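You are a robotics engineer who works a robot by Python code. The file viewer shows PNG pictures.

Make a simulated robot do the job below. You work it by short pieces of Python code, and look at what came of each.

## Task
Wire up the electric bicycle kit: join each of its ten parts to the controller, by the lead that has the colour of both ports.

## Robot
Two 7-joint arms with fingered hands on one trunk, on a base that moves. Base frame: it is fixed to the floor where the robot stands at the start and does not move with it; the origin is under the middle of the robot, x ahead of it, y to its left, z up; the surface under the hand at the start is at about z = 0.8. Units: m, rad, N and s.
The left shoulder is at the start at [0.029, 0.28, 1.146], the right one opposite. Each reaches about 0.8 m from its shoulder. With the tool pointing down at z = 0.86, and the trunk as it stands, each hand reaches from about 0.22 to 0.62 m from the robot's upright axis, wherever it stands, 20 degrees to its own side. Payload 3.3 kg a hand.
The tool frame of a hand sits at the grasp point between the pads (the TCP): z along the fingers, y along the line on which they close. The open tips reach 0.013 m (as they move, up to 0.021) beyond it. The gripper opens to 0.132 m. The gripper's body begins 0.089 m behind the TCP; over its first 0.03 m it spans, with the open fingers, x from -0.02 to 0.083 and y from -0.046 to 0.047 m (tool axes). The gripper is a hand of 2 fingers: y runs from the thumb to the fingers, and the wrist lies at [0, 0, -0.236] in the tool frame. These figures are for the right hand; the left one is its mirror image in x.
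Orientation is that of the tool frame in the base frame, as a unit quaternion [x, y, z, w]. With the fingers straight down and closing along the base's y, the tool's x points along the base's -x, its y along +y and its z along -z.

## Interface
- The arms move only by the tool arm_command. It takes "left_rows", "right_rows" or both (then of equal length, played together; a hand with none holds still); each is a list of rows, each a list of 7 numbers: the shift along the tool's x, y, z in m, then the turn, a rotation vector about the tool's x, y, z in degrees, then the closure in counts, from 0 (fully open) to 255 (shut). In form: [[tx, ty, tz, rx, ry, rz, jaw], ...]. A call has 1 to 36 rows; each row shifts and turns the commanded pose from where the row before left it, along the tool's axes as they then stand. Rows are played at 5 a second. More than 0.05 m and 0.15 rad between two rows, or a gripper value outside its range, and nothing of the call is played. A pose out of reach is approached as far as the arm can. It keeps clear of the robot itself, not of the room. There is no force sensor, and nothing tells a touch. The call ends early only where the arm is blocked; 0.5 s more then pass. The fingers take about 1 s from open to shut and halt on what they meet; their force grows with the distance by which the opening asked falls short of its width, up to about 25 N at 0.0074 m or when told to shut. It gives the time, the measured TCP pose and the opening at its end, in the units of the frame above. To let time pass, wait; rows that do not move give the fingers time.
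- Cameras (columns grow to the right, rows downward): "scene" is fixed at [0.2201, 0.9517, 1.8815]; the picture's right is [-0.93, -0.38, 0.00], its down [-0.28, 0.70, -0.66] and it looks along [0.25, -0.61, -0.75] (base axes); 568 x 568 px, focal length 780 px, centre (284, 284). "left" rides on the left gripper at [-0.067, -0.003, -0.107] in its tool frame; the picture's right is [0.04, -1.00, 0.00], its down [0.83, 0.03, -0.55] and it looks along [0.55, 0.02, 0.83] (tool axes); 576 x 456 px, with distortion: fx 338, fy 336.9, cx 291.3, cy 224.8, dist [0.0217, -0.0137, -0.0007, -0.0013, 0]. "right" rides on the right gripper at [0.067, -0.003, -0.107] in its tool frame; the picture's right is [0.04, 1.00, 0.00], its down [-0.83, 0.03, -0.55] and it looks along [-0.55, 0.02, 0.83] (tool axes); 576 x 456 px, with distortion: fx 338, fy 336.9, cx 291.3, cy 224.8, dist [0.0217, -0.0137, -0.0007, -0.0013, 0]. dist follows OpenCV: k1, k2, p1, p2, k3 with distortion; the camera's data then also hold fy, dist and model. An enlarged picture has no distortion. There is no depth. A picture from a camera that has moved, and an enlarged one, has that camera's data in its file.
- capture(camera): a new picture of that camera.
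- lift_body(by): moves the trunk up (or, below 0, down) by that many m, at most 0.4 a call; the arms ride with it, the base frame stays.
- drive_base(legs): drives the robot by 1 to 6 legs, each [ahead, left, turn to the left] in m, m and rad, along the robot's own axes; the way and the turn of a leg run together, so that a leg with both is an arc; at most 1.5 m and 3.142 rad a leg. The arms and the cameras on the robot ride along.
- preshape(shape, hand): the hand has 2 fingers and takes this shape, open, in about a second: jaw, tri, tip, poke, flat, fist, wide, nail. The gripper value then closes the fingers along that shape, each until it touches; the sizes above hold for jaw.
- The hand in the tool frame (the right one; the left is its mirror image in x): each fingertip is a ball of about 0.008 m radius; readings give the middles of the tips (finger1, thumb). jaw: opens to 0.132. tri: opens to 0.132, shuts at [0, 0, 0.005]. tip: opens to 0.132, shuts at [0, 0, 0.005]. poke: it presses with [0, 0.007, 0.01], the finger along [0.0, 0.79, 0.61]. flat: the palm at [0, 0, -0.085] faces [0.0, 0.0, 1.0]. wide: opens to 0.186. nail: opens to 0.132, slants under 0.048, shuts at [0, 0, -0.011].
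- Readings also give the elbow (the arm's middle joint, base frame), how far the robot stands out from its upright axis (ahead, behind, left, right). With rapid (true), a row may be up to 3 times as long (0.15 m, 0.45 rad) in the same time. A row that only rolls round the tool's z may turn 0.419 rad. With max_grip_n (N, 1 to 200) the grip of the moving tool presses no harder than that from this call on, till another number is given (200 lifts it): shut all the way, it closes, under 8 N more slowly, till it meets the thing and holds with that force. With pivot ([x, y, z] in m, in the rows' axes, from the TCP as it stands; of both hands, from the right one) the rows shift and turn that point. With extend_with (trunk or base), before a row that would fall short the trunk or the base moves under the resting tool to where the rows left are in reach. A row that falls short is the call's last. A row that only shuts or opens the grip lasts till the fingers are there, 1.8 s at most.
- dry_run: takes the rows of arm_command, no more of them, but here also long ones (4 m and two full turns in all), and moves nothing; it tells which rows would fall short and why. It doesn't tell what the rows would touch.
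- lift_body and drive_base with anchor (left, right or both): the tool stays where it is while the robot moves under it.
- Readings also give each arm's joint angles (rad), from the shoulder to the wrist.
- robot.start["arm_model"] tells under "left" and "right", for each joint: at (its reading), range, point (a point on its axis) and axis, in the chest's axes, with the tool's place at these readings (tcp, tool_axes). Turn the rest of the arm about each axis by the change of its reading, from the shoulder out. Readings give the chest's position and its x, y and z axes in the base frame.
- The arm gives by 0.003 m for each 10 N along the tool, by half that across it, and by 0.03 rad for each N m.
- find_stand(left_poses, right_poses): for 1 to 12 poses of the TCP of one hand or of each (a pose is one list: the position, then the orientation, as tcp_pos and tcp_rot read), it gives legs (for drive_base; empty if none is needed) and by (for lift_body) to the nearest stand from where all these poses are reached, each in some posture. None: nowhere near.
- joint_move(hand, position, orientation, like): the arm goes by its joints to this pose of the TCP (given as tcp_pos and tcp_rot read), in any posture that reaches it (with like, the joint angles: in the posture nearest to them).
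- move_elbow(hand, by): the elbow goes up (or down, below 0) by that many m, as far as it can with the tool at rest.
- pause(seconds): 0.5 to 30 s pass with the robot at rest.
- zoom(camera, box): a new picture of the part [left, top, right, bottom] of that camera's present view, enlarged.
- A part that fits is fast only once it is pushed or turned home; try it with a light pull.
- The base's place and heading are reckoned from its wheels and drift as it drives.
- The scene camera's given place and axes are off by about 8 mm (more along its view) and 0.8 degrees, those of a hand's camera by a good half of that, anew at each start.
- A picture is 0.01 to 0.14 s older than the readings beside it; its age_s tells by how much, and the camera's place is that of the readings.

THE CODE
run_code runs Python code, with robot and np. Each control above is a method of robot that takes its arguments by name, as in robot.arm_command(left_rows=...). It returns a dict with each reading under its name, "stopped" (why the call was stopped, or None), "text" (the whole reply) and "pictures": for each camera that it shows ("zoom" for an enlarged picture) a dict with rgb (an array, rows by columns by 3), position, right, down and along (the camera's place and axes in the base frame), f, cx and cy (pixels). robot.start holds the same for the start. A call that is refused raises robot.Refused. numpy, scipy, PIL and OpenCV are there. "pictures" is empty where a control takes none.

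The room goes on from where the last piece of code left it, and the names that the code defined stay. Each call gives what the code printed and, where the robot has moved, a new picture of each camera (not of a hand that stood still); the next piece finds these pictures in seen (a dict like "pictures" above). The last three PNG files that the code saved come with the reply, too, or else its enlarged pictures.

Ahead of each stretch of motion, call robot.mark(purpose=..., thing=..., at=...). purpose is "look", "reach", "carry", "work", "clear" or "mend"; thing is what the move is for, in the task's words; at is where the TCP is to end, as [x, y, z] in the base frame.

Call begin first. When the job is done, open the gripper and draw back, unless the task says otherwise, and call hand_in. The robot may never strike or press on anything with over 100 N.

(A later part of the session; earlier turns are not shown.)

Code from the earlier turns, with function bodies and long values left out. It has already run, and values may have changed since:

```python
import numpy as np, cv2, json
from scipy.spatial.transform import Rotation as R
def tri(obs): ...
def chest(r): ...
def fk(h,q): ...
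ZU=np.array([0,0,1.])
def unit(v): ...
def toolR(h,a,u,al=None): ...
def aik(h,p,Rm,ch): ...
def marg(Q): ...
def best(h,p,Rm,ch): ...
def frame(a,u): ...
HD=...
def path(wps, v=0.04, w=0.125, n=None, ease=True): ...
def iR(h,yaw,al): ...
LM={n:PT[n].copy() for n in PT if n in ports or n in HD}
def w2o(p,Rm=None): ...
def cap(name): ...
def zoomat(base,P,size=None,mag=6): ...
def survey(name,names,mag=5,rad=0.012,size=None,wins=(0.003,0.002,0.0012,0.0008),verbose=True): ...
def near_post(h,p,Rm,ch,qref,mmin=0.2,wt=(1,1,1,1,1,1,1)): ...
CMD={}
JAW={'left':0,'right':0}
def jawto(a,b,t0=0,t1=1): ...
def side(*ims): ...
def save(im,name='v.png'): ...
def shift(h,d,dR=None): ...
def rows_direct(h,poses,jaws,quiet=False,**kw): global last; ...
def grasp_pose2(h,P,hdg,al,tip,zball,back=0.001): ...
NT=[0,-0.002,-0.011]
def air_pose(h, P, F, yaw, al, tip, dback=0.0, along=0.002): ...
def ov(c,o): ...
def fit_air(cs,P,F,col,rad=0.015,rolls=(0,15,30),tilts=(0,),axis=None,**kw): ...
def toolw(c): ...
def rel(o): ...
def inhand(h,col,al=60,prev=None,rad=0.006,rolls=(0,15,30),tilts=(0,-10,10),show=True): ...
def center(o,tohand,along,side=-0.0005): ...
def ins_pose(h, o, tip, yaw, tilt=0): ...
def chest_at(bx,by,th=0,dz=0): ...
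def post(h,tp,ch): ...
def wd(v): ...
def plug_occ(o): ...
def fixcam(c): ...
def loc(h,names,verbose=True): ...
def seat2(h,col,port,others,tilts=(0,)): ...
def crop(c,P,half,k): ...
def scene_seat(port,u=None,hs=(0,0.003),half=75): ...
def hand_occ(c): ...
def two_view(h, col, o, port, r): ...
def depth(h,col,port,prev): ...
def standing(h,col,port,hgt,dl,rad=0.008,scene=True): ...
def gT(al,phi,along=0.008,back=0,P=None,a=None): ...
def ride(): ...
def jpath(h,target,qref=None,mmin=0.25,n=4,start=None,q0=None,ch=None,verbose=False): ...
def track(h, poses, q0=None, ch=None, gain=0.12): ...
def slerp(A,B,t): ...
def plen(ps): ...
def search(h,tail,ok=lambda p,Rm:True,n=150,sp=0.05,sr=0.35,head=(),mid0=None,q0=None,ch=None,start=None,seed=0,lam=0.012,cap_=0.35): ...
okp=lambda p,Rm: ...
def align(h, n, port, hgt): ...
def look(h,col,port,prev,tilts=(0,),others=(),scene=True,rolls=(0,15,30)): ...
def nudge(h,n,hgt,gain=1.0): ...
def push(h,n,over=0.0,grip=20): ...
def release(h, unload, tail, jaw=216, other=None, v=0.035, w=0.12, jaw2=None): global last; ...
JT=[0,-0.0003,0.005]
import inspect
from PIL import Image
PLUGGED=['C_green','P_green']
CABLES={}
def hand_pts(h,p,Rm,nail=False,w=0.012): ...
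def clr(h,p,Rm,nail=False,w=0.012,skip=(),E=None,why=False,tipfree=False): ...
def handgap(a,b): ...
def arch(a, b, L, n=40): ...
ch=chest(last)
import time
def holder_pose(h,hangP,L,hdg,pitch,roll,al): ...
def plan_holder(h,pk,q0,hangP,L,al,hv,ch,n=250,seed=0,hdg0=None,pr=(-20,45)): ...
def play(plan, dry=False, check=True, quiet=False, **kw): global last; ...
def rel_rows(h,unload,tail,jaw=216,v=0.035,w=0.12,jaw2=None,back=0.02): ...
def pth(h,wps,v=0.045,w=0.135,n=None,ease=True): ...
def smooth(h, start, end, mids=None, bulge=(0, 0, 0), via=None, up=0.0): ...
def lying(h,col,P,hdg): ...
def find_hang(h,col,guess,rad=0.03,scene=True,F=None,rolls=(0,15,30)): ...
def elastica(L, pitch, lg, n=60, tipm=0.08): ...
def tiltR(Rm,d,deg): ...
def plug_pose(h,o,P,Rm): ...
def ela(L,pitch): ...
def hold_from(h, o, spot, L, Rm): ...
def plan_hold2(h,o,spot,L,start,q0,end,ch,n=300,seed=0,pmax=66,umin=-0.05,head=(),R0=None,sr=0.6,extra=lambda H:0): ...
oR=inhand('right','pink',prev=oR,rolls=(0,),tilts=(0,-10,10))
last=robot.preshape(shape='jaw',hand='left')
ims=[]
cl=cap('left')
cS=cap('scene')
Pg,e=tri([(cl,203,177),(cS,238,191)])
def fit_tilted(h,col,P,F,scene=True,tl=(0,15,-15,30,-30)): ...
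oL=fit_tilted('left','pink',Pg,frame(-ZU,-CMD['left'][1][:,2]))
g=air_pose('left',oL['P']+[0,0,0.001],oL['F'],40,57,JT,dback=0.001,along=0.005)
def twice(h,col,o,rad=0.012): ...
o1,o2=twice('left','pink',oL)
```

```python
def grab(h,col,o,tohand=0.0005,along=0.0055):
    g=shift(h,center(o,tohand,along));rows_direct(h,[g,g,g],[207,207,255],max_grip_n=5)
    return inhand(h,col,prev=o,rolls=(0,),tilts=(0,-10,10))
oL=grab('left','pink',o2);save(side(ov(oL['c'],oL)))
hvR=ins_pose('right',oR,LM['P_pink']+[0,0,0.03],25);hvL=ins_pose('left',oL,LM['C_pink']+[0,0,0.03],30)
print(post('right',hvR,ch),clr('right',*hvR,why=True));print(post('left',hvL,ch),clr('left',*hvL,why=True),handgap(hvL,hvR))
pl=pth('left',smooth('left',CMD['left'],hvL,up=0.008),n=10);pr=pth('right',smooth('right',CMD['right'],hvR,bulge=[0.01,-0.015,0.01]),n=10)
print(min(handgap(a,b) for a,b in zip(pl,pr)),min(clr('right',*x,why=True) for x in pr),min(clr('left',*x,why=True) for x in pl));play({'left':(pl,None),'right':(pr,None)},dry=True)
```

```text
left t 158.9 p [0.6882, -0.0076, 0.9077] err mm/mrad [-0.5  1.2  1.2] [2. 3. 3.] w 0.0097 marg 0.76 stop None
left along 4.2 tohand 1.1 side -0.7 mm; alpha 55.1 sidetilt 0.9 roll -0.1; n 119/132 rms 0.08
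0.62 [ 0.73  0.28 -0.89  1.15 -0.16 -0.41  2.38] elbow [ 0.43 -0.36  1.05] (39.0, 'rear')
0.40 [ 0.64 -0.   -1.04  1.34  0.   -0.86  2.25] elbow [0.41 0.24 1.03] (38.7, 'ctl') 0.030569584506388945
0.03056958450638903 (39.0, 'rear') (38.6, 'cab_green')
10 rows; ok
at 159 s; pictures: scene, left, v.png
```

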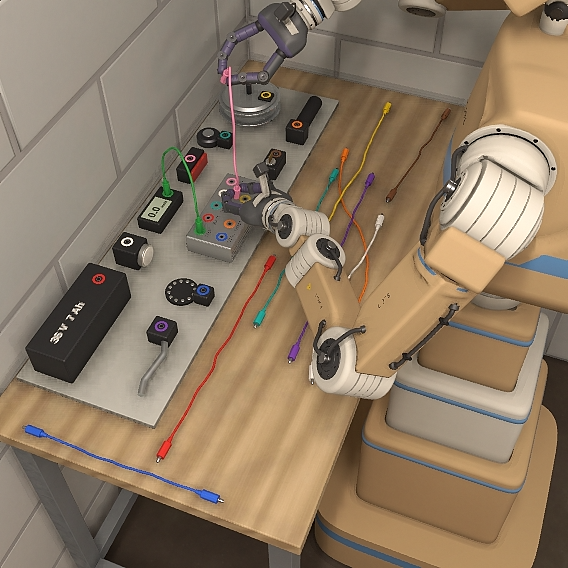

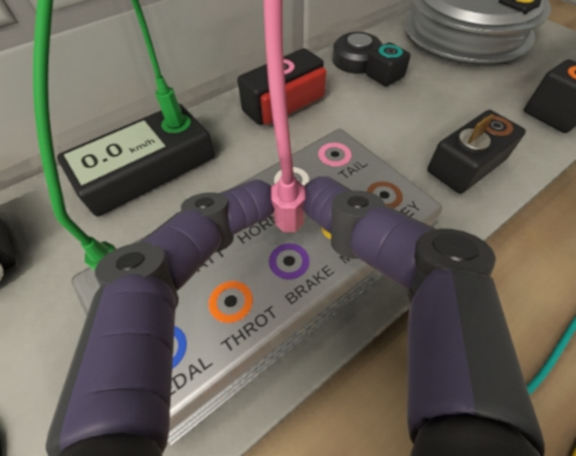

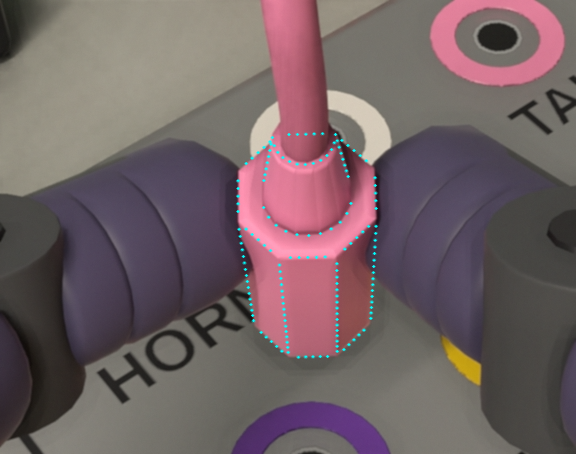

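```python
hvR=ins_pose('right',oR,LM['P_pink']+[0,0,0.022],32);hvL=ins_pose('left',oL,LM['C_pink']+[0,0,0.022],34)
pl=pth('left',smooth('left',CMD['left'],hvL,up=0.008),n=11);pr=pth('right',smooth('right',CMD['right'],hvR,bulge=[0.02,-0.015,0.01]),n=11)
print(min(handgap(a,b) for a,b in zip(pl,pr)))
robot.mark(purpose='carry',thing='pink lead',at=[float(x) for x in hvR[0]])
play({'left':(pl,None),'right':(pr,None)},max_grip_n=14)
nL=look('left','pink','C_pink',oL,tilts=(0,-8,8),rolls=(0,),others=['C_white','C_brown','C_teal','C_yellow'])
nR=look('right','pink','P_pink',oR,tilts=(0,-8,8),rolls=(0,),others=['P_teal'])
Image.fromarray(np.vstack([np.array(x)[:450,:1020] for x in(nL['im'],nR['im'])])).save('v.png')
```

```text
0.036488470846584
left t 162.2 p [0.738, -0.0807, 0.8945] err mm/mrad [2.  0.9 0.7] [ 6. -2. -4.] w 0.008 marg 0.42 stop None
right t 162.2 p [0.8434, -0.1252, 0.8898] err mm/mrad [-0.6 -0.6 -0.8] [ 1. -4. -7.] w 0.009 marg 0.66 stop None
left along 4.4 tohand 1.3 side -0.7 mm; alpha 54.7 sidetilt -0.0 roll -0.8; n 108/123 rms 0.07
  C_pink ring n 124, view shift [1.7 0.6 0.8] (4 rings); tip xy [2.1 2. ], face height 21.0, tilt [ 0.1 -0.8], scene edges 25, depth fix -0.2
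right along 5.3 tohand 0.1 side -0.3 mm; alpha 63.1 sidetilt -0.7 roll 3.1; n 90/112 rms 0.09
  P_pink ring n 135, view shift [ 0.4  0.7 -0.6] (1 rings); tip xy [-0.7  0.1], face height 20.8, tilt [-1.4  1.4], scene edges 92, depth fix -0.1
at 162 s; pictures: scene, right, left, v.png
```

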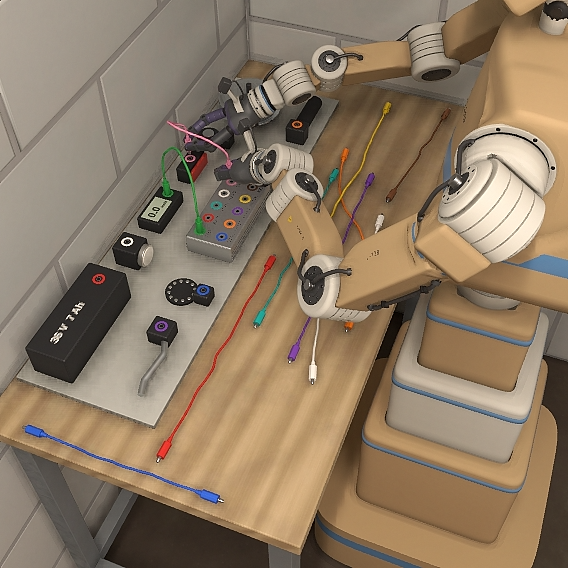

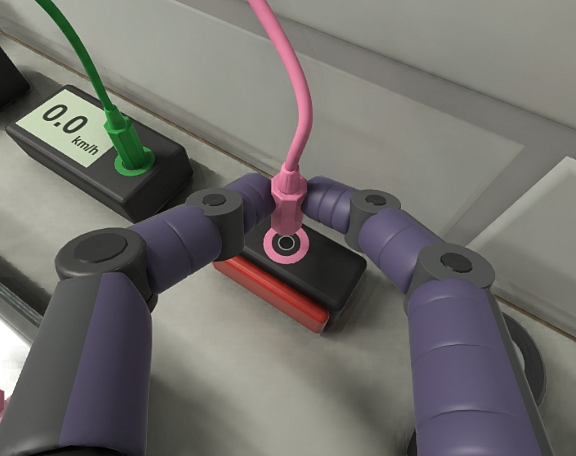

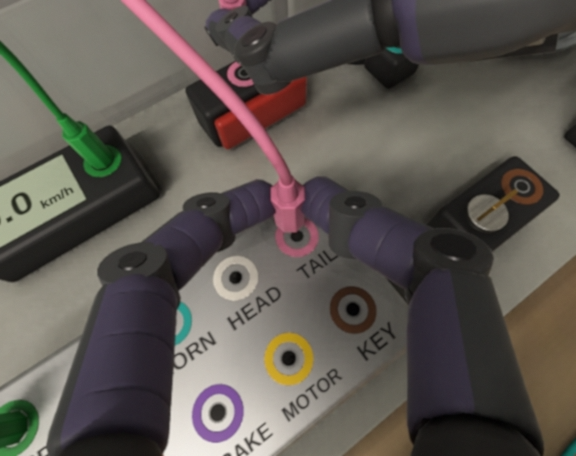

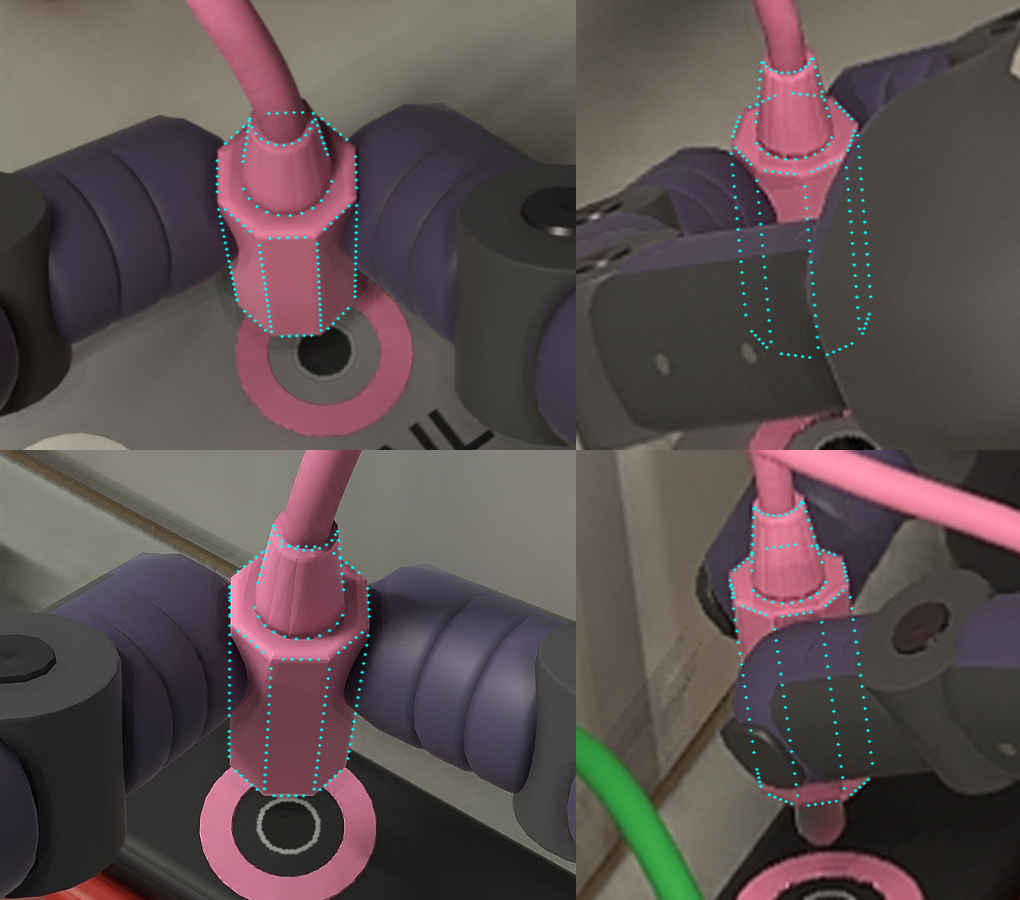

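```python
def vst(*ims):
    ims=[np.array(x) for x in ims];W=max(x.shape[1] for x in ims);Image.fromarray(np.vstack([np.pad(x,((0,0),(0,W-x.shape[1]),(0,0))) for x in ims])).save('v.png')
robot.mark(purpose='work',thing='pink lead',at=[float(x) for x in hvR[0]-[0,0,0.022]])
play({'left':(pth('left',[align('left',nL,'C_pink',0.012)],n=2),None),'right':(pth('right',[align('right',nR,'P_pink',0.012)],n=2),None)},check=False)
nL=look('left','pink','C_pink',nL,rolls=(0,),others=['C_white','C_brown','C_teal','C_yellow'])
nR=look('right','pink','P_pink',nR,rolls=(0,),others=['P_teal'])
vst(nL['im'],nR['im'])
```

```text
left t 163.5 p [0.7357, -0.0819, 0.8855] err mm/mrad [1.7 2.1 0.6] [ 1.  0. -6.] w 0.008 marg 0.41 stop None
right t 163.5 p [0.8437, -0.1223, 0.8825] err mm/mrad [-0.3  1.7  0.8] [ 3.  1. -4.] w 0.0089 marg 0.65 stop None
left along 4.4 tohand 1.3 side -0.7 mm; alpha 54.7 sidetilt -0.1 roll -0.8; n 108/124 rms 0.07
  C_pink ring n 105, view shift [ 0.2 -0.7  0.1] (4 rings); tip xy [-0.  -0.3], face height 12.3, tilt [-0.2 -0.3], scene edges 0, depth fix 0.0
right along 5.3 tohand 0.1 side -0.3 mm; alpha 63.3 sidetilt -0.7 roll 3.1; n 94/119 rms 0.09
  P_pink ring n 102, view shift [ 0.5  0.8 -2.8] (1 rings); tip xy [0.6 1.6], face height 13.6, tilt [-0.   0.1], scene edges 87, depth fix -0.5
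at 164 s; pictures: scene, right, left, v.png
```

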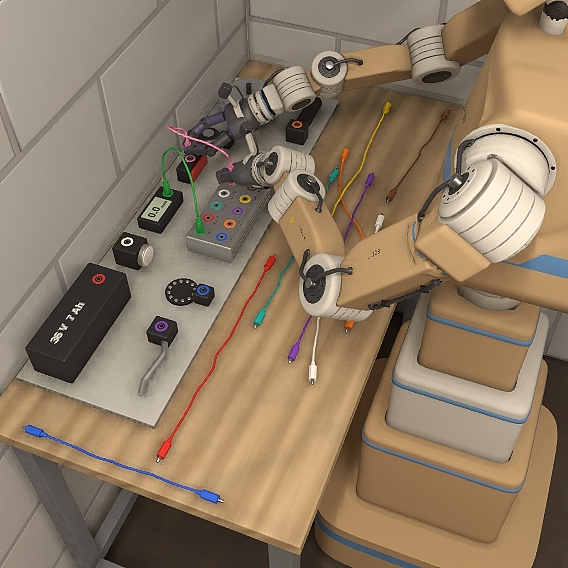

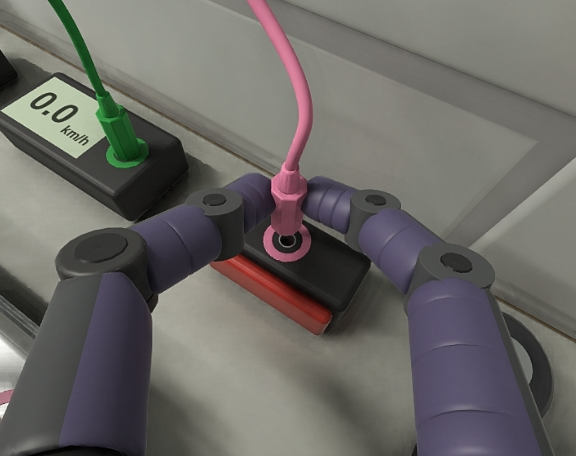

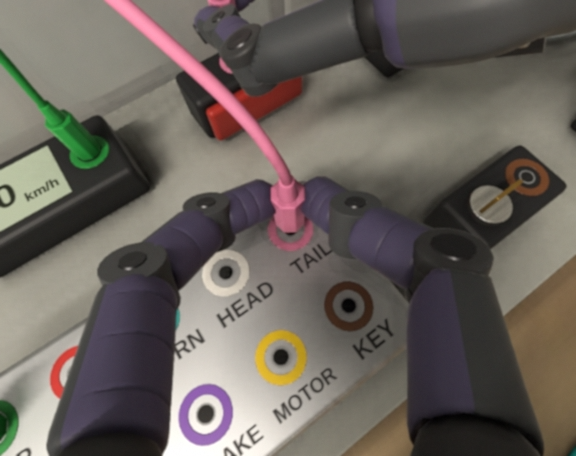

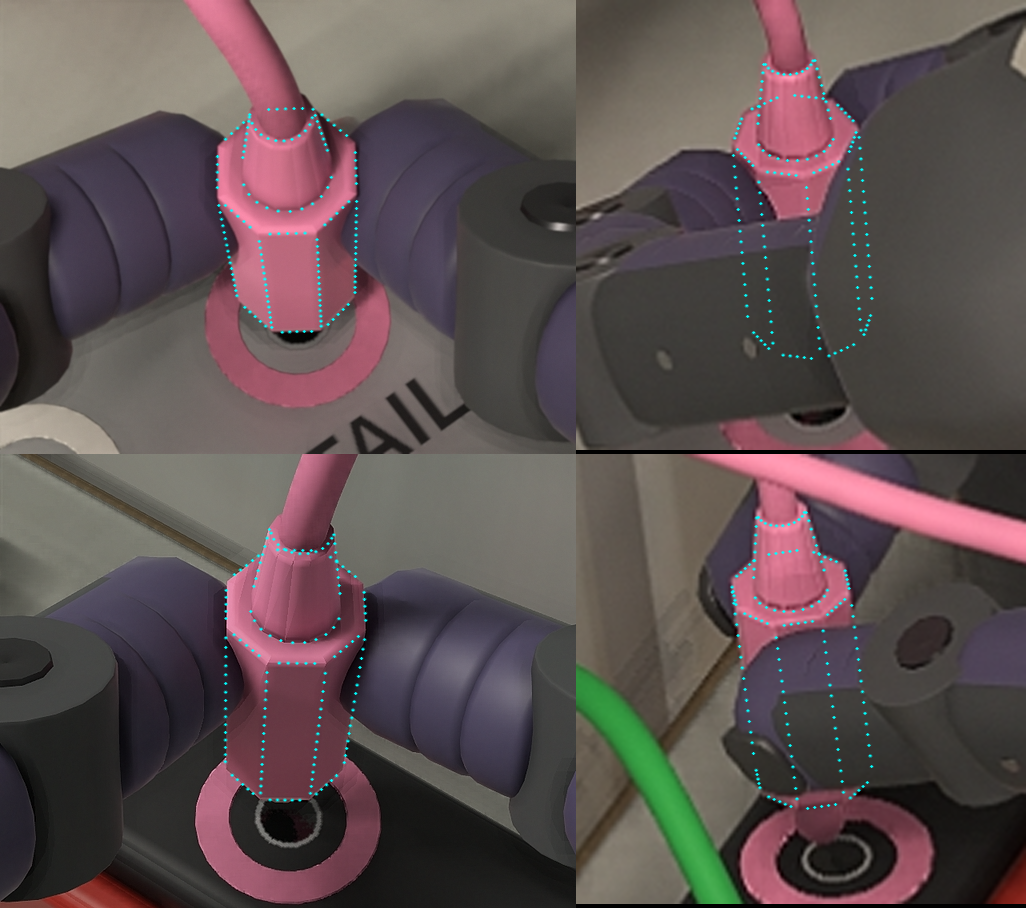

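```python
def push_rows(h,n,over=0.008,fw=0.18,gain=0.9):
    f=unit(CMD[h][1][:,2]*[1,1,0]);out=[]
    for hg in(min(n['h'],0.0115),0.009,0.006,0.003,0.0,-0.003,-0.006,-over):
        p,Rm=nudge(h,n,hg,gain);out.append((p+f*fw*max(0,0.003-hg),Rm))
    return out
play({'left':(push_rows('left',nL),None),'right':(push_rows('right',nR),None)},check=False,max_grip_n=25)
nL=look('left','pink','C_pink',nL,rolls=(0,),others=['C_white','C_brown','C_teal','C_yellow'])
nR=look('right','pink','P_pink',nR,rolls=(0,),others=['P_teal'])
vst(nL['im'],nR['im'])
```

```text
left t 165.4 p [0.736, -0.0841, 0.8713] err mm/mrad [0.3 0.7 6.7] [-6. -8. -0.] w 0.0091 marg 0.40 stop None
right t 165.4 p [0.847, -0.1231, 0.8676] err mm/mrad [1.9 1.3 7.5] [  8. -11.  -3.] w 0.01 marg 0.61 stop None
left along 2.9 tohand 2.1 side -0.5 mm; alpha 57.9 sidetilt 0.9 roll -0.4; n 113/129 rms 0.08
  C_pink ring n 77, view shift [1.5 0.5 0.6] (3 rings); tip xy [-0.1 -0.1], face height 0.1, tilt [-2.1  2.1], scene edges 31, depth fix 0.6
right along 4.1 tohand 1.0 side 0.3 mm; alpha 67.6 sidetilt -0.9 roll 4.8; n 108/121 rms 0.06
  P_pink ring n 69, view shift [0. 0. 0.] (0 rings); tip xy [ 0.2 -0.7], face height 1.3, tilt [-3.7 -1.9], scene edges 73, depth fix 0.8
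at 165 s; pictures: scene, right, left, v.png
```

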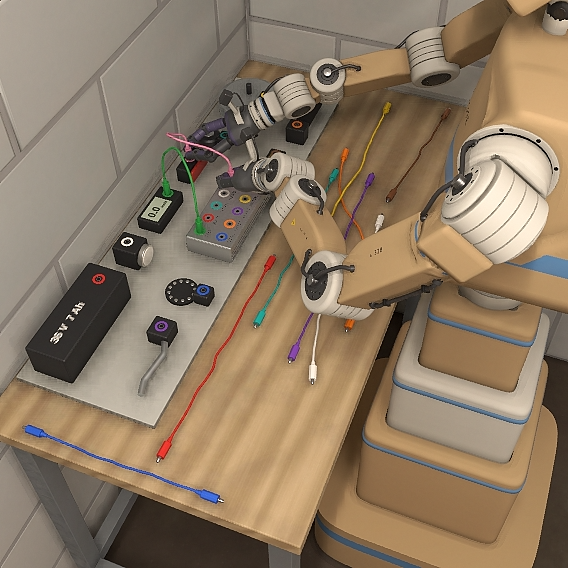

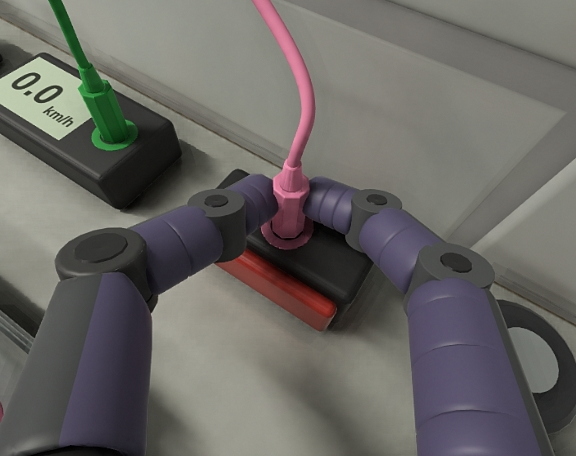

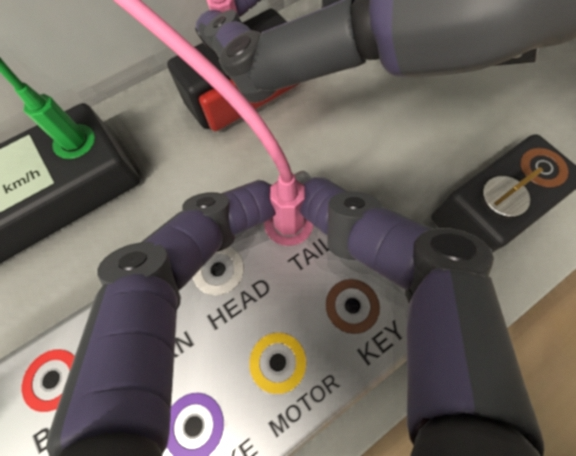

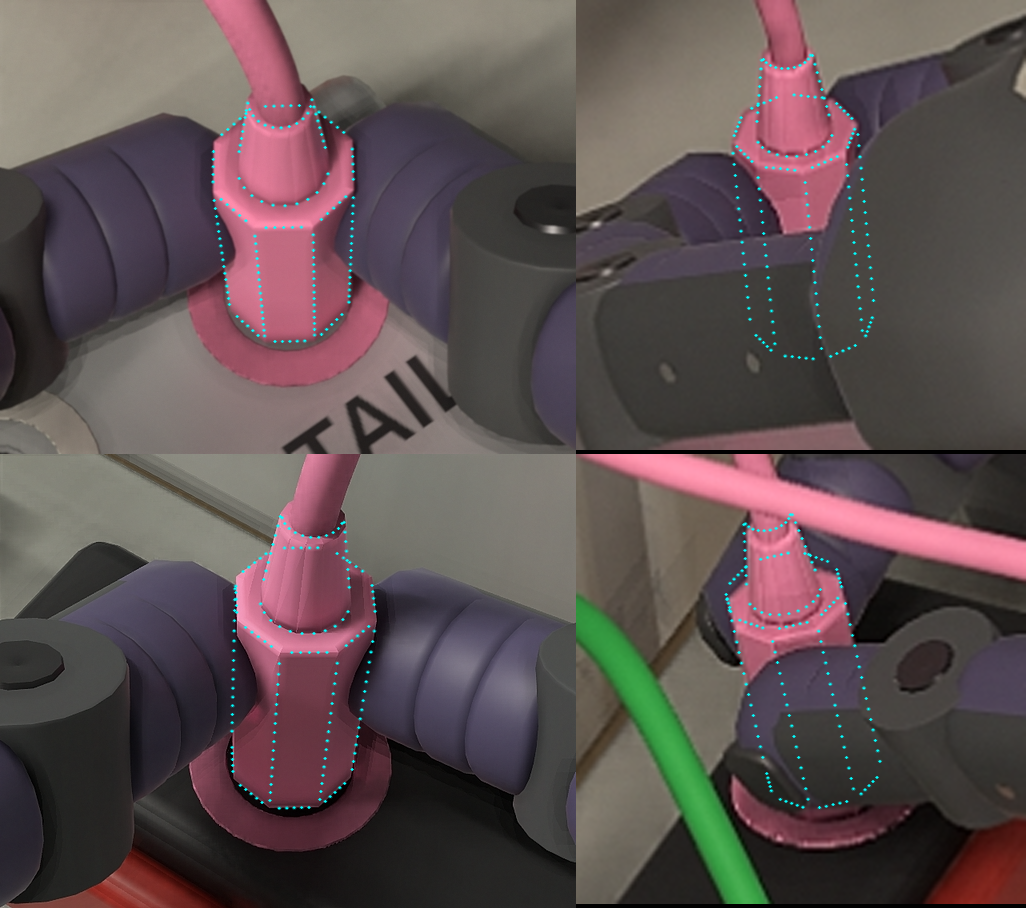

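```python
exec(inspect.getsource(look).replace("r['n']>=70","r['n']>=50"))
nR=look('right','pink','P_pink',nR,rolls=(0,),others=['P_teal']);vst(nR['im'])
o_=survey('scene',['whiteL','whiteR','tealL','tealR','redL','redR','purpleL','purpleR','yellowL','yellowR','orangeL','brownL'],mag=6)
for nm,h in(('whiteR','left'),('whiteL','left'),('redR','left'),('redL','left'),('tealR','left'),('tealL','right'),('tealR','right'),('tealL','left')):
    for al in(60,75,90):
        pk=grasp_pose2(h,LM[nm],HD[nm],al,NT,0.806);print(nm,h,al,[round(best(h,*pk,chest_at(0.207,-0.019,0,dz))[0],2) for dz in(0,0.11,0.2,0.3)])
```

```text
right along 4.0 tohand 1.1 side 0.3 mm; alpha 67.6 sidetilt -0.9 roll 4.7; n 111/123 rms 0.07
  P_pink ring n 69, view shift [-0.   0.8 -2.1] (1 rings); tip xy [-0.2 -0.1], face height 0.0, tilt [-3.4 -1.7], scene edges 86, depth fix -0.2
scene whiteL [ 0.1 -0.  -0.1] 96 0.06 108.2
scene whiteR [ 0.1 -0.1  0. ] 62 0.09 -85.8
scene tealL [-0.1  0.1  0. ] 54 0.06 89.9
scene tealR [-0.  -0.1 -0. ] 63 0.07 -89.9
scene redL [-0.1  0.1  0. ] 100 0.04 89.4
scene redR [-0.1  0.   0. ] 100 0.07 -90.7
scene purpleL [-0.1 -0.   0. ] 66 0.09 91.8
scene purpleR [-0.1  0.1  0. ] 75 0.09 -89.5
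scene yellowL not found
scene yellowR [ 0.  -0.3 -0. ] 96 0.07 -88.3
scene orangeL [ 0.   0.2 -0. ] 70 0.06 90.1
scene brownL [0.  0.1 0. ] 59 0.09 82.7
whiteR left 60 [np.float64(0.33), np.float64(0.39), np.float64(0.36), -1]
whiteR left 75 [np.float64(0.08), np.float64(0.13), np.float64(0.14), -1]
whiteR left 90 [-1, -1, -1, -1]
whiteL left 60 [np.float64(0.24), np.float64(0.18), np.float64(0.13), np.float64(0.53)]
whiteL left 75 [np.float64(0.19), np.float64(0.27), np.float64(0.28), np.float64(0.71)]
whiteL left 90 [np.float64(0.06), np.float64(0.1), np.float64(0.43), np.float64(0.78)]
redR left 60 [np.float64(0.69), np.float64(0.74), np.float64(0.61), -1]
redR left 75 [np.float64(0.54), np.float64(0.57), np.float64(0.45), -1]
redR left 90 [np.float64(0.35), np.float64(0.31), np.float64(0.25), -1]
redL left 60 [np.float64(0.16), np.float64(0.35), np.float64(0.78), -1]
redL left 75 [np.float64(0.26), np.float64(0.42), np.float64(0.78), -1]
redL left 90 [np.float64(0.3), np.float64(0.5), np.float64(0.7), -1]
tealR left 60 [-1, -1, -1, -1]
tealR left 75 [-1, -1, -1, -1]
tealR left 90 [-1, -1, -1, -1]
tealL right 60 [-1, -1, -1, -1]
tealL right 75 [-1, -1, -1, -1]
tealL right 90 [-1, -1, -1, -1]
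tealR right 60 [-1, np.float64(0.06), np.float64(0.38), -1]
tealR right 75 [-1, np.float64(0.14), np.float64(0.46), -1]
tealR right 90 [np.float64(0.1), np.float64(0.3), np.float64(0.5), np.float64(0.47)]
tealL left 60 [-1, np.float64(0.06), np.float64(0.36), -1]
tealL left 75 [np.float64(0.01), np.float64(0.13), np.float64(0.45), -1]
tealL left 90 [np.float64(0.09), np.float64(0.29), np.float64(0.5), np.float64(0.46)]
at 165 s; pictures: v.png
```

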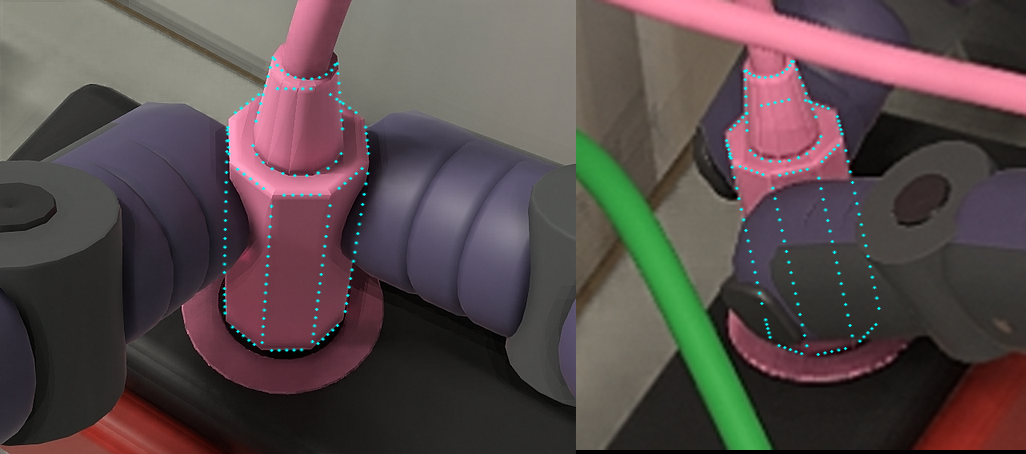

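```python
PLUGGED+=['C_pink','P_pink'];CABLES['pink']=arch('C_pink','P_pink',0.305)
qn=np.array([0.5,0.3,-1.1,1.5,0.3,-0.6,2.2])
def pick_opts(nm,hs=('left','right'),stand=(0.207,-0.019,0),dz=0.11,als=(65,80,90,100,115),mmin=0.25):
    c_=chest_at(*stand,dz)
    for h in hs:
        for cs_ in(1,-1):
            o=[]
            for al in als:
                pk=grasp_pose2(h,LM[nm],HD[nm]+(0 if cs_>0 else 180),al,NT,0.806);Q,E=aik(h,*pk,c_)
                if len(Q)==0 or marg(Q).max()<mmin: continue
                q,m,e=near_post(h,*pk,c_,qn,0.4);o.append('a%d m%.2f j7 %.1f j6 %.1f'%(al,m,q[6],q[5]))
            if o: print(nm,h,'cam',cs_,' | '.join(o))
for nm in('whiteL','whiteR','tealL','tealR','redL','redR','purpleL','purpleR','yellowL','yellowR','orangeL','orangeR','brownL','brownR','blueN','blueF'): pick_opts(nm)
for yaw in(-15,-5,0,5,15):
    for al in(52,60):
        Rm=iR('right',yaw,al);tp=w2o(LM['C_white']+[0,0,0.019]-Rm@JT,Rm);print(yaw,al,post('right',tp,ch),clr('right',*tp,why=True),clr('right',*tp,w=0.018,why=True))
```

```text
whiteL left cam 1 a115 m0.39 j7 2.4 j6 -0.3
whiteL left cam -1 a65 m0.37 j7 -0.7 j6 -0.3 | a80 m0.34 j7 -0.3 j6 -0.5 | a90 m0.30 j7 0.1 j6 -0.5 | a100 m0.26 j7 0.3 j6 -0.4
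whiteR left cam 1 a65 m0.26 j7 -0.1 j6 -0.5
whiteR left cam -1 a115 m0.30 j7 2.6 j6 -0.8
whiteR right cam 1 a115 m0.46 j7 2.5 j6 -0.5
whiteR right cam -1 a65 m0.47 j7 -0.5 j6 -0.4 | a80 m0.43 j7 -0.0 j6 -0.4 | a90 m0.33 j7 0.2 j6 -0.3 | a100 m0.23 j7 0.3 j6 -0.2
tealL left cam 1 a90 m0.26 j7 2.7 j6 -0.2 | a100 m0.34 j7 2.5 j6 -0.2 | a115 m0.42 j7 2.2 j6 -0.1
tealL left cam -1 a65 m0.43 j7 -0.6 j6 0.1 | a80 m0.43 j7 -0.4 j6 -0.1 | a90 m0.41 j7 -0.3 j6 -0.1 | a100 m0.30 j7 -0.2 j6 -0.0
tealR right cam 1 a90 m0.26 j7 2.7 j6 -0.2 | a100 m0.38 j7 2.5 j6 -0.2 | a115 m0.42 j7 2.2 j6 -0.1
tealR right cam -1 a65 m0.43 j7 -0.7 j6 0.1 | a80 m0.43 j7 -0.5 j6 -0.1 | a90 m0.41 j7 -0.3 j6 -0.1 | a100 m0.30 j7 -0.2 j6 -0.0
redL left cam 1 a65 m0.30 j7 2.2 j6 -0.3 | a80 m0.38 j7 1.9 j6 -0.1 | a90 m0.42 j7 1.8 j6 0.1 | a100 m0.42 j7 1.6 j6 0.4 | a115 m0.31 j7 -0.1 j6 -1.6
redL left cam -1 a65 m0.30 j7 1.8 j6 -1.7 | a80 m0.44 j7 -1.4 j6 0.4 | a90 m0.42 j7 0.3 j6 0.1 | a100 m0.36 j7 -1.1 j6 -0.0 | a115 m0.33 j7 2.6 j6 -1.7
redR left cam 1 a65 m0.40 j7 -0.4 j6 0.1 | a80 m0.41 j7 -0.3 j6 0.1 | a90 m0.25 j7 -0.2 j6 0.2
redR left cam -1 a90 m0.26 j7 2.7 j6 -0.1 | a100 m0.34 j7 2.6 j6 -0.1 | a115 m0.42 j7 2.3 j6 -0.1
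redR right cam -1 a65 m0.22 j7 -0.2 j6 0.2
purpleL left cam 1 a100 m0.34 j7 2.6 j6 -0.4 | a115 m0.50 j7 2.2 j6 -0.2
purpleL left cam -1 a65 m0.58 j7 -0.8 j6 -0.1 | a80 m0.50 j7 -0.5 j6 -0.3 | a90 m0.42 j7 -0.2 j6 -0.4 | a100 m0.29 j7 0.0 j6 -0.3
purpleR right cam 1 a100 m0.30 j7 2.6 j6 -0.4 | a115 m0.50 j7 2.3 j6 -0.2
purpleR right cam -1 a65 m0.61 j7 -0.8 j6 -0.1 | a80 m0.52 j7 -0.4 j6 -0.3 | a90 m0.37 j7 -0.2 j6 -0.3 | a100 m0.31 j7 0.0 j6 -0.2
yellowL left cam 1 a115 m0.38 j7 2.5 j6 -0.4
yellowL left cam -1 a65 m0.40 j7 -0.1 j6 -0.1 | a80 m0.30 j7 -0.0 j6 -0.1
yellowL right cam 1 a65 m0.44 j7 -0.2 j6 -0.1 | a80 m0.30 j7 -0.1 j6 -0.1
yellowL right cam -1 a115 m0.38 j7 2.5 j6 -0.4
yellowR right cam 1 a65 m0.26 j7 2.5 j6 -0.4 | a80 m0.34 j7 2.1 j6 -0.3 | a90 m0.42 j7 2.0 j6 -0.1 | a100 m0.42 j7 1.8 j6 0.1 | a115 m0.42 j7 1.5 j6 0.5
yellowR right cam -1 a65 m0.46 j7 -1.4 j6 0.6 | a80 m0.54 j7 -1.3 j6 0.1 | a90 m0.42 j7 -1.2 j6 -0.1 | a100 m0.34 j7 -1.0 j6 -0.3 | a115 m0.29 j7 -0.6 j6 -0.4
orangeL left cam 1 a80 m0.27 j7 -2.7 j6 -0.3 | a115 m0.38 j7 2.5 j6 -0.5
orangeL left cam -1 a65 m0.36 j7 -0.6 j6 -0.5 | a80 m0.36 j7 -0.0 j6 -0.5 | a90 m0.32 j7 0.3 j6 -0.4 | a100 m0.27 j7 0.5 j6 -0.3
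orangeR right cam 1 a80 m0.30 j7 2.6 j6 -0.2 | a90 m0.38 j7 2.4 j6 -0.2 | a100 m0.42 j7 2.2 j6 -0.1 | a115 m0.42 j7 1.9 j6 0.1
orangeR right cam -1 a65 m0.43 j7 -1.0 j6 0.3 | a80 m0.40 j7 -0.8 j6 0.0 | a90 m0.38 j7 -0.6 j6 -0.1 | a100 m0.33 j7 -0.5 j6 -0.2
brownL right cam 1 a65 m0.38 j7 -0.6 j6 -0.4 | a80 m0.37 j7 -0.1 j6 -0.5 | a90 m0.39 j7 0.2 j6 -0.4 | a100 m0.28 j7 0.4 j6 -0.3
brownL right cam -1 a80 m0.25 j7 -2.7 j6 -0.3 | a115 m0.40 j7 2.5 j6 -0.4
brownR right cam 1 a80 m0.38 j7 2.3 j6 -0.5 | a90 m0.50 j7 2.0 j6 -0.3 | a100 m0.66 j7 1.9 j6 -0.0 | a115 m0.78 j7 1.7 j6 0.4
brownR right cam -1 a65 m0.78 j7 -1.4 j6 0.4 | a80 m0.66 j7 -1.3 j6 -0.0 | a90 m0.54 j7 -1.1 j6 -0.3 | a100 m0.38 j7 -0.9 j6 -0.5
blueN left cam 1 a65 m0.22 j7 -1.0 j6 0.8 | a80 m0.34 j7 -1.4 j6 0.1 | a90 m0.34 j7 -1.6 j6 -0.1 | a100 m0.34 j7 -1.8 j6 -0.3 | a115 m0.29 j7 2.7 j6 -0.5
blueN left cam -1 a65 m0.73 j7 0.1 j6 -0.2 | a80 m0.62 j7 0.1 j6 -0.2 | a90 m0.42 j7 0.2 j6 -0.1 | a100 m0.34 j7 0.2 j6 0.1 | a115 m0.26 j7 2.0 j6 0.7
-15 52 0.21 [ 0.76 -0.19 -1.46  1.01  0.8  -1.32  2.44] elbow [ 0.42 -0.21  1.05] (8.2, 'C_pink') (6.5, 'C_pink')
-15 60 0.20 [ 0.8  -0.2  -1.68  0.94  0.84 -1.31  2.6 ] elbow [ 0.42 -0.21  1.06] (8.7, 'C_pink') (7.1, 'C_pink')
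-5 52 0.25 [ 0.59 -0.15 -1.21  1.17  0.92 -1.08  1.97] elbow [ 0.39 -0.23  1.03] (3.7, 'C_pink') (2.3, 'C_pink')
-5 60 0.27 [ 0.61 -0.13 -1.38  1.11  1.   -0.99  2.09] elbow [ 0.39 -0.23  1.02] (5.0, 'C_pink') (2.8, 'C_pink')
0 52 0.37 [ 0.63 -0.03 -1.27  1.3   0.72 -1.13  2.15] elbow [ 0.4  -0.26  1.03] (0.8, 'C_pink') (-0.4, 'C_pink')
0 60 0.24 [ 0.42 -0.16 -1.06  1.23  0.92 -0.76  1.77] elbow [ 0.35 -0.23  1.  ] (2.1, 'C_pink') (0.8, 'C_pink')
5 52 0.43 [ 0.59  0.03 -1.19  1.38  0.6  -1.08  2.13] elbow [ 0.4  -0.28  1.02] (-2.1, 'C_pink') (-3.5, 'C_pink')
5 60 0.23 [ 0.31 -0.17 -0.86  1.33  0.76 -0.66  1.6 ] elbow [ 0.33 -0.23  0.99] (-0.9, 'C_pink') (-2.2, 'C_pink')
15 52 0.51 [ 0.52  0.11 -1.02  1.48  0.28 -0.99  2.14] elbow [ 0.38 -0.3   1.01] (-7.7, 'C_pink') (-9.7, 'C_pink')
15 60 0.48 [ 0.41  0.08 -1.    1.46  0.48 -0.77  1.93] elbow [ 0.36 -0.3   0.99] (-6.7, 'C_pink') (-8.5, 'C_pink')
at 165 s; pictures: none, as the robot has not moved
```

```python
def ins_tab(h,port,yaws,als,bys,plugged,dz=0.11,bx=0.207):
    global PLUGGED
    keep=list(PLUGGED);PLUGGED[:]=plugged;kc=dict(CABLES);CABLES.clear()
    for yaw in yaws:
        for al in als:
            Rm=iR(h,yaw,al);tp=w2o(LM[port]+[0,0,0.0195]-Rm@JT,Rm);o=[]
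            for by in bys:
                c_=chest_at(bx,by,0,dz);Q,E=aik(h,*tp,c_);k=(Q[:,6]>1.0)&(Q[:,2]<0)&(Q[:,0]<1.4) if len(Q) else []
                o.append('%.2f'%marg(Q[k]).max() if np.any(k) else ' .  ')
            print(h,port,'yaw',yaw,'al',al,' '.join(o),clr(h,*tp,why=True))
    PLUGGED[:]=keep;CABLES.update(kc)
bys=(0.01,-0.019,-0.06,-0.1,-0.15)
ins_tab('right','C_white',(-3,),(48,54),bys,['C_pink','C_green'])
ins_tab('left','P_white',(10,25),(55,),bys,['P_green','C_green'])
ins_tab('right','C_red',(0,20,32),(54,),bys,['C_white','C_green'])
ins_tab('left','P_red',(0,20),(55,),bys,['P_white'])
ins_tab('left','C_teal',(0,),(48,54),bys,['C_white','C_red'])
ins_tab('right','P_teal',(5,25),(55,),bys,['P_pink'])
B_=['C_white','C_red','C_teal','C_green','C_pink']
ins_tab('right','C_blue',(15,30,45),(54,),bys,B_)
ins_tab('right','C_purple',(15,30),(54,),bys,B_+['C_blue'])
ins_tab('left','C_orange',(0,),(54,),bys,B_+['C_blue','C_purple'])
ins_tab('left','C_yellow',(0,),(54,),bys,B_+['C_brown','C_purple'])
ins_tab('left','C_brown',(20,30),(54,),bys,B_+['C_purple'])
ins_tab('right','P_brown',(0,25),(54,),bys,[])
ins_tab('right','P_yellow',(-10,10),(54,),bys,[])
ins_tab('right','P_orange',(-10,10),(54,),bys,[])
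```

```text
right C_white yaw -3 al 48 0.49 0.41 0.28 0.14  .   (1.8, 'C_pink')
right C_white yaw -3 al 54 0.50 0.41 0.28 0.14  .   (2.9, 'C_pink')
left P_white yaw 10 al 55 0.57 0.60 0.59 0.64 0.80 (10.2, 'lamp')
left P_white yaw 25 al 55 0.63 0.70 0.75 0.80 0.82 (10.2, 'lamp')
right C_red yaw 0 al 54 0.32 0.21 0.04  .    .   (0.1, 'C_green')
right C_red yaw 20 al 54 0.52 0.44 0.31 0.15  .   (7.5, 'C_green')
right C_red yaw 32 al 54 0.45 0.47 0.41 0.27 0.04 (5.8, 'C_white')
left P_red yaw 0 al 55 0.72 0.75 0.71 0.40 0.66 (10.0, 'bat')
left P_red yaw 20 al 55 0.73 0.81 0.78 0.75 0.74 (10.0, 'bat')
left C_teal yaw 0 al 48 0.28 0.37 0.50 0.60 0.70 (-1.2, 'C_red')
left C_teal yaw 0 al 54 0.29 0.38 0.51 0.61 0.73 (-0.2, 'C_red')
right P_teal yaw 5 al 55 0.49 0.62 0.66 0.58 0.48 (4.5, 'thr')
right P_teal yaw 25 al 55 0.80 0.78 0.71 0.66 0.59 (4.5, 'thr')
right C_blue yaw 15 al 54 0.42 0.32 0.17  .    .   (11.3, 'ctl')
right C_blue yaw 30 al 54 0.54 0.46 0.33 0.18  .   (11.3, 'ctl')
right C_blue yaw 45 al 54 0.60 0.50 0.31 0.26 0.07 (11.3, 'ctl')
right C_purple yaw 15 al 54 0.63 0.55 0.42 0.29 0.10 (11.4, 'ctl')
right C_purple yaw 30 al 54 0.68 0.59 0.55 0.44 0.27 (11.4, 'ctl')
left C_orange yaw 0 al 54 0.43 0.52 0.58 0.59 0.66 (-0.1, 'C_blue')
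left C_yellow yaw 0 al 54 0.20 0.30 0.43 0.55 0.58 (-0.2, 'C_purple')
left C_brown yaw 20 al 54 0.32 0.42 0.54 0.63 0.72 (10.7, 'C_purple')
left C_brown yaw 30 al 54 0.42 0.51 0.57  .   0.74 (4.2, 'C_purple')
right P_brown yaw 0 al 54 0.63 0.68 0.62 0.58 0.55 (-11.5, 'key')
right P_brown yaw 25 al 54 0.68 0.67 0.67 0.71 0.59 (-5.2, 'key')
right P_yellow yaw -10 al 54 0.73 0.77 0.78 0.78 0.73 (9.8, 'motor')
right P_yellow yaw 10 al 54 0.72 0.76 0.76 0.74 0.39 (9.8, 'motor')
right P_orange yaw -10 al 54 0.55 0.58 0.52 0.42 0.39 (9.6, 'or')
right P_orange yaw 10 al 54 0.57 0.55 0.54 0.55 0.61 (9.6, 'or')
at 165 s; pictures: none, as the robot has not moved
```

```python
def caged(h,al=93):
    Rm=toolR(h,[1,0,0],[0,0,1],np.radians(al));F=frame(np.array([1.,0,0]),ZU)
    return dict(Pt=np.array(NT)+[0,0.0015,0.0045],Ft=Rm.T@F)
def jawo(h,al=55):
    Rm=toolR(h,[1,0,0],[0,0,1],np.radians(al));F=frame(np.array([1.,0,0]),ZU)
    return dict(Pt=np.array(JT)+Rm.T@[0.005,0,0.0005],Ft=Rm.T@F)
def report(h,ps,nail=False,w=0.024,q0=None,skip=(),ch=None):
    ms,qs,E=track(h,ps,q0,ch);c=[clr(h,*x,nail=nail,w=w,skip=skip,why=True,E=e) for x,e in zip(ps,E)] if len(E)==len(ps) else [(0,'?')]
    print(h,len(ps),'rows, margin %.2f'%ms.min(),'at',ms.argmin(),'clear',min(c),'at',c.index(min(c)),'end',qs[-1].round(2));return qs[-1]
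ch=chest(last);col='white';L=0.39;A_,B_='right','left';alp=115
pk=grasp_pose2(A_,LM['whiteR'],HD['whiteR'],alp,NT,0.8065,back=0.0);hov=(pk[0]+[0,0,0.06],pk[1])
print(post(A_,hov,ch),post(A_,pk,ch))
pr_,jr_=rel_rows('right',0.007,[(np.array([0.66,-0.19,0.93]),slerp(CMD['right'][1],hov[1],0.45)),hov],v=0.045,w=0.135)
qh=report('right',pr_,skip=('P_pink','pink'),w=0.02)
spot1=np.array([0.59,0.09,0.875]);RwL=iR('left',35,55);preL=(spot1-RwL[:,2]*0.06-RwL@JT,RwL)
waitL=(np.array([0.62,0.08,0.94]),RwL)
pl_,jl_=rel_rows('left',0.0065,[waitL],jaw2=207,v=0.04);report('left',pl_,skip=('C_pink','pink'),w=0.02)
n_=max(len(pl_),len(pr_));pad=lambda p,n:list(p)+[p[-1]]*(n-len(p));print(min(handgap(a,b) for a,b in zip(pad(pl_,n_),pad(pr_,n_))))
play({'left':(pl_,jl_),'right':(pr_,jr_)},dry=True)
spot2=np.array([0.64,-0.06,0.89]);relA=plug_pose(A_,caged(A_),spot2,iR(A_,25,62))
up=(pk[0]+[0,0,0.04],pk[1]);qpk=near_post(A_,*pk,ch,qh,0.4)[0]
rs_=plan_hold2(A_,caged(A_),spot1,L,pk,qpk,relA,ch,n=300,head=[up],pmax=55,R0=slerp(pk[1],relA[1],0.5),sr=0.5)
for r in rs_[:3]: print(round(r[0],2),r[1][0].round(3),r[1][1][:,2].round(2),(r[1][1]@caged(A_)['Ft'][:,0]).round(2),np.round(r[2:8],2).tolist(),r[8].round(2))
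```

```text
0.18 [ 0.9   0.64 -1.29  2.17 -1.29 -0.42  2.78] elbow [ 0.43 -0.45  1.11] 0.30 [ 0.69  0.62 -1.24  1.97 -1.16 -0.51  2.47] elbow [ 0.39 -0.45  1.07]
right 15 rows, margin 0.21 at 14 clear (-20.3, 'rwall') at 10 end [ 0.98  0.65 -1.4   2.17 -1.21 -0.4   2.79]
left 10 rows, margin 0.33 at 9 clear (8.1, 'ctl') at 0 end [ 0.05  0.21 -0.23  2.18 -0.88 -1.    2.33]
0.03364383031946308
15 rows; ok
-1.18 [0.619 0.035 1.184] [ 0.2   0.85 -0.48] [ 0.26 -0.56 -0.79] [51.74, 0.52, -1.0, 0.15, 10.0, 8.0] [ 1.44  0.42 -1.02  1.85 -1.   -0.04  2.78]
-1.18 [0.621 0.036 1.186] [ 0.2   0.83 -0.52] [ 0.3  -0.59 -0.75] [48.39, 0.56, -1.0, 0.12, 10.0, 8.0] [ 1.55  0.43 -1.13  1.83 -0.96  0.    2.79]
-1.18 [0.621 0.036 1.183] [ 0.43  0.84 -0.34] [ 0.25 -0.52 -0.82] [54.89, 0.38, -1.0, 0.21, 10.0, 7.0] [ 1.27  0.44 -1.    2.1  -0.88 -0.47  2.81]
at 165 s; pictures: scene
```

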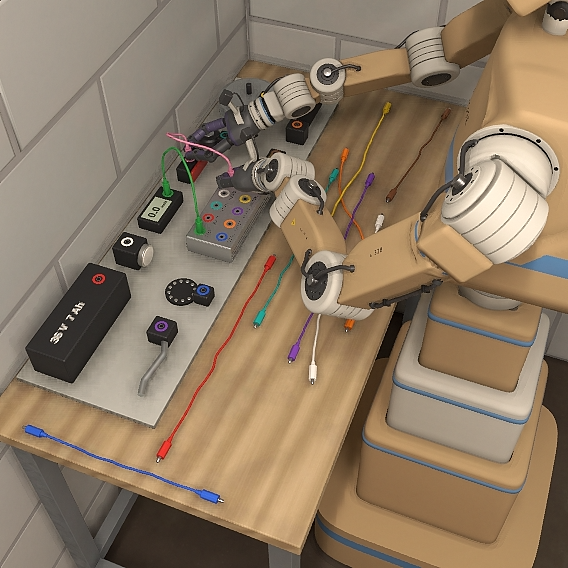

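```python
def jp2(h,start,q0,target,q1,n,ch):
    def W(q):
        p,Rm,_,_=fk(h,q);return ch[0]+ch[1]@p,ch[1]@Rm
    a,b=W(q0),W(q1);e0=start[0]-a[0];e1=target[0]-b[0];r0=R.from_matrix(start[1]@a[1].T).as_rotvec();r1=R.from_matrix(target[1]@b[1].T).as_rotvec();out=[]
    for t in np.linspace(0,1,n+1)[1:-1]:
        p,Rm=W(q0+t*(q1-q0));out.append((p+e0+t*(e1-e0),R.from_rotvec(r0+t*(r1-r0)).as_matrix()@Rm))
    return out+[target]
def okq(h,Q,E,ch,mm=0.35):
    m=marg(Q);k=m>min(mm,m.max()*0.85)
    if h=='right': k&=E[:,1]>-0.47
    return k
def nearq(h,P,ch,qref,mm=0.35):
    Q,E=aik(h,*P,ch)
    if len(Q)==0: return None,-1
    k=okq(h,Q,E,ch,mm)
    if not k.any(): return None,-1
    d=np.linalg.norm(Q-qref,axis=1)+1e3*(~k);i=d.argmin();return Q[i],float(marg(Q[i]))
def plan_H(h,o,spots,L,qa,qb,R0,ch,n=700,seed=0,pmax=55,pmin=-30,sr=0.5,umin=-0.05,extra=lambda H,sp:0):
    rg=np.random.default_rng(seed);res=[];lo,hi=np.array(spots,float)
    for i in range(n):
        if i<n*0.5 or not res: Rm=R.from_rotvec(rg.normal(0,sr,3)).as_matrix()@R0;sp=rg.uniform(lo,hi)
        else:
            b=max(res,key=lambda r:r[0]);Rm=R.from_rotvec(rg.normal(0,0.1,3)).as_matrix()@b[1][1];sp=np.clip(b[2]+rg.normal(0,0.015,3),lo,hi)
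        H,pt,uz=hold_from(h,o,sp,L,Rm)
        if pt>pmax or pt<pmin or uz<umin*np.cos(np.radians(pt)): continue
        q,m=nearq(h,H,ch,(qa+qb)/2,0.45)
        if q is None: continue
        res.append((min(m,0.45)-0.12*(np.linalg.norm(q-qa)+np.linalg.norm(q-qb))+extra(H,sp),H,sp,q,m,pt))
    res.sort(key=lambda r:-r[0]);r=res[0];print('H',r[1][0].round(3),'z',r[1][1][:,2].round(2),'a',(r[1][1]@o['Ft'][:,0]).round(2),'spot',r[2].round(3),r[3].round(2),'m %.2f'%r[4]);return r[1],r[2],r[3]
A_,B_='left','right'
for alp in(105,115,125):
    pk=grasp_pose2(A_,LM['whiteL'],HD['whiteL'],alp,NT,0.8065,back=0.0);hov=(pk[0]+[0,0,0.05],pk[1]);print(alp,nearq(A_,pk,ch,qn,0.5),nearq(A_,hov,ch,qn,0.5),clr(A_,*pk,nail=True,w=0.024,tipfree=True,why=True))
alp=120;pk=grasp_pose2(A_,LM['whiteL'],HD['whiteL'],alp,NT,0.8065,back=0.0);hov=(pk[0]+[0,0,0.05],pk[1]);up=(pk[0]+[0,0,0.035],pk[1]);qup=nearq(A_,up,ch,qn,0.5)[0]
spot2=np.array([0.62,0.10,0.87]);relA=plug_pose(A_,caged(A_),spot2,iR(A_,35,62));qrel=nearq(A_,relA,ch,qn,0.5)[0]
H,spot1,qH=plan_H(A_,caged(A_),([0.54,-0.06,0.855],[0.62,0.06,0.86]),L,qup,qrel,slerp(pk[1],relA[1],0.5),ch)
for nn in(1,2,3):
    wp=jp2(A_,up,qup,H,qH,nn,ch);ps=path([up]+wp,0.04,0.13);print([w[0].round(2).tolist() for w in wp]);report(A_,ps,q0=qup,nail=True)
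```

```text
105 (array([ 0.73141779,  1.08302854, -1.34655967,  2.14604252, -1.00422222,
       -0.50277025,  2.66697786]), 0.3349921367272124) (array([ 0.90052087,  1.12487735, -1.35439757,  2.30808942, -1.16489778,
       -0.4310069 ,  2.88354115]), 0.11842884758853245) (3.9, 'table')
115 (array([ 0.53045769,  1.21225265, -1.23667168,  2.1136434 , -0.72304   ,
       -0.3430717 ,  2.39776234]), 0.39962659627000807) (array([ 0.69973348,  1.29391385, -1.2661938 ,  2.27518045, -0.84354667,
       -0.31667267,  2.57626001]), 0.2380895455436347) (3.4, 'table')
125 (array([ 0.49827762,  1.29334485, -1.34539191,  2.03946082, -0.44185778,
       -0.11552721,  2.23382492]), 0.4738091757692371) (array([ 0.48486766,  1.39413845, -1.19099366,  2.20372432, -0.56236444,
       -0.12737961,  2.35184029]), 0.30954567730219873) (2.7, 'table')
H [0.678 0.024 1.17 ] z [ 0.51 -0.86  0.02] a [ 0.48  0.33 -0.82] spot [ 0.62 -0.01  0.86] [ 0.9   0.79 -1.03  2.03 -0.16 -0.11  2.12] m 0.48
[[0.68, 0.02, 1.17]]
left 13 rows, margin 0.17 at 4 clear (44.3, 'table') at 0 end [ 0.86  0.78 -0.97  2.03 -0.2  -0.11  2.11]
[[0.6, 0.11, 0.96], [0.68, 0.02, 1.17]]
left 14 rows, margin 0.32 at 0 clear (38.4, 'table') at 0 end [ 0.9   0.79 -1.03  2.03 -0.16 -0.11  2.12]
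[[0.56, 0.16, 0.91], [0.64, 0.08, 1.03], [0.68, 0.02, 1.17]]
left 14 rows, margin 0.32 at 0 clear (38.2, 'table') at 0 end [ 0.9   0.79 -1.03  2.03 -0.16 -0.11  2.12]
at 165 s; pictures: none, as the robot has not moved
```

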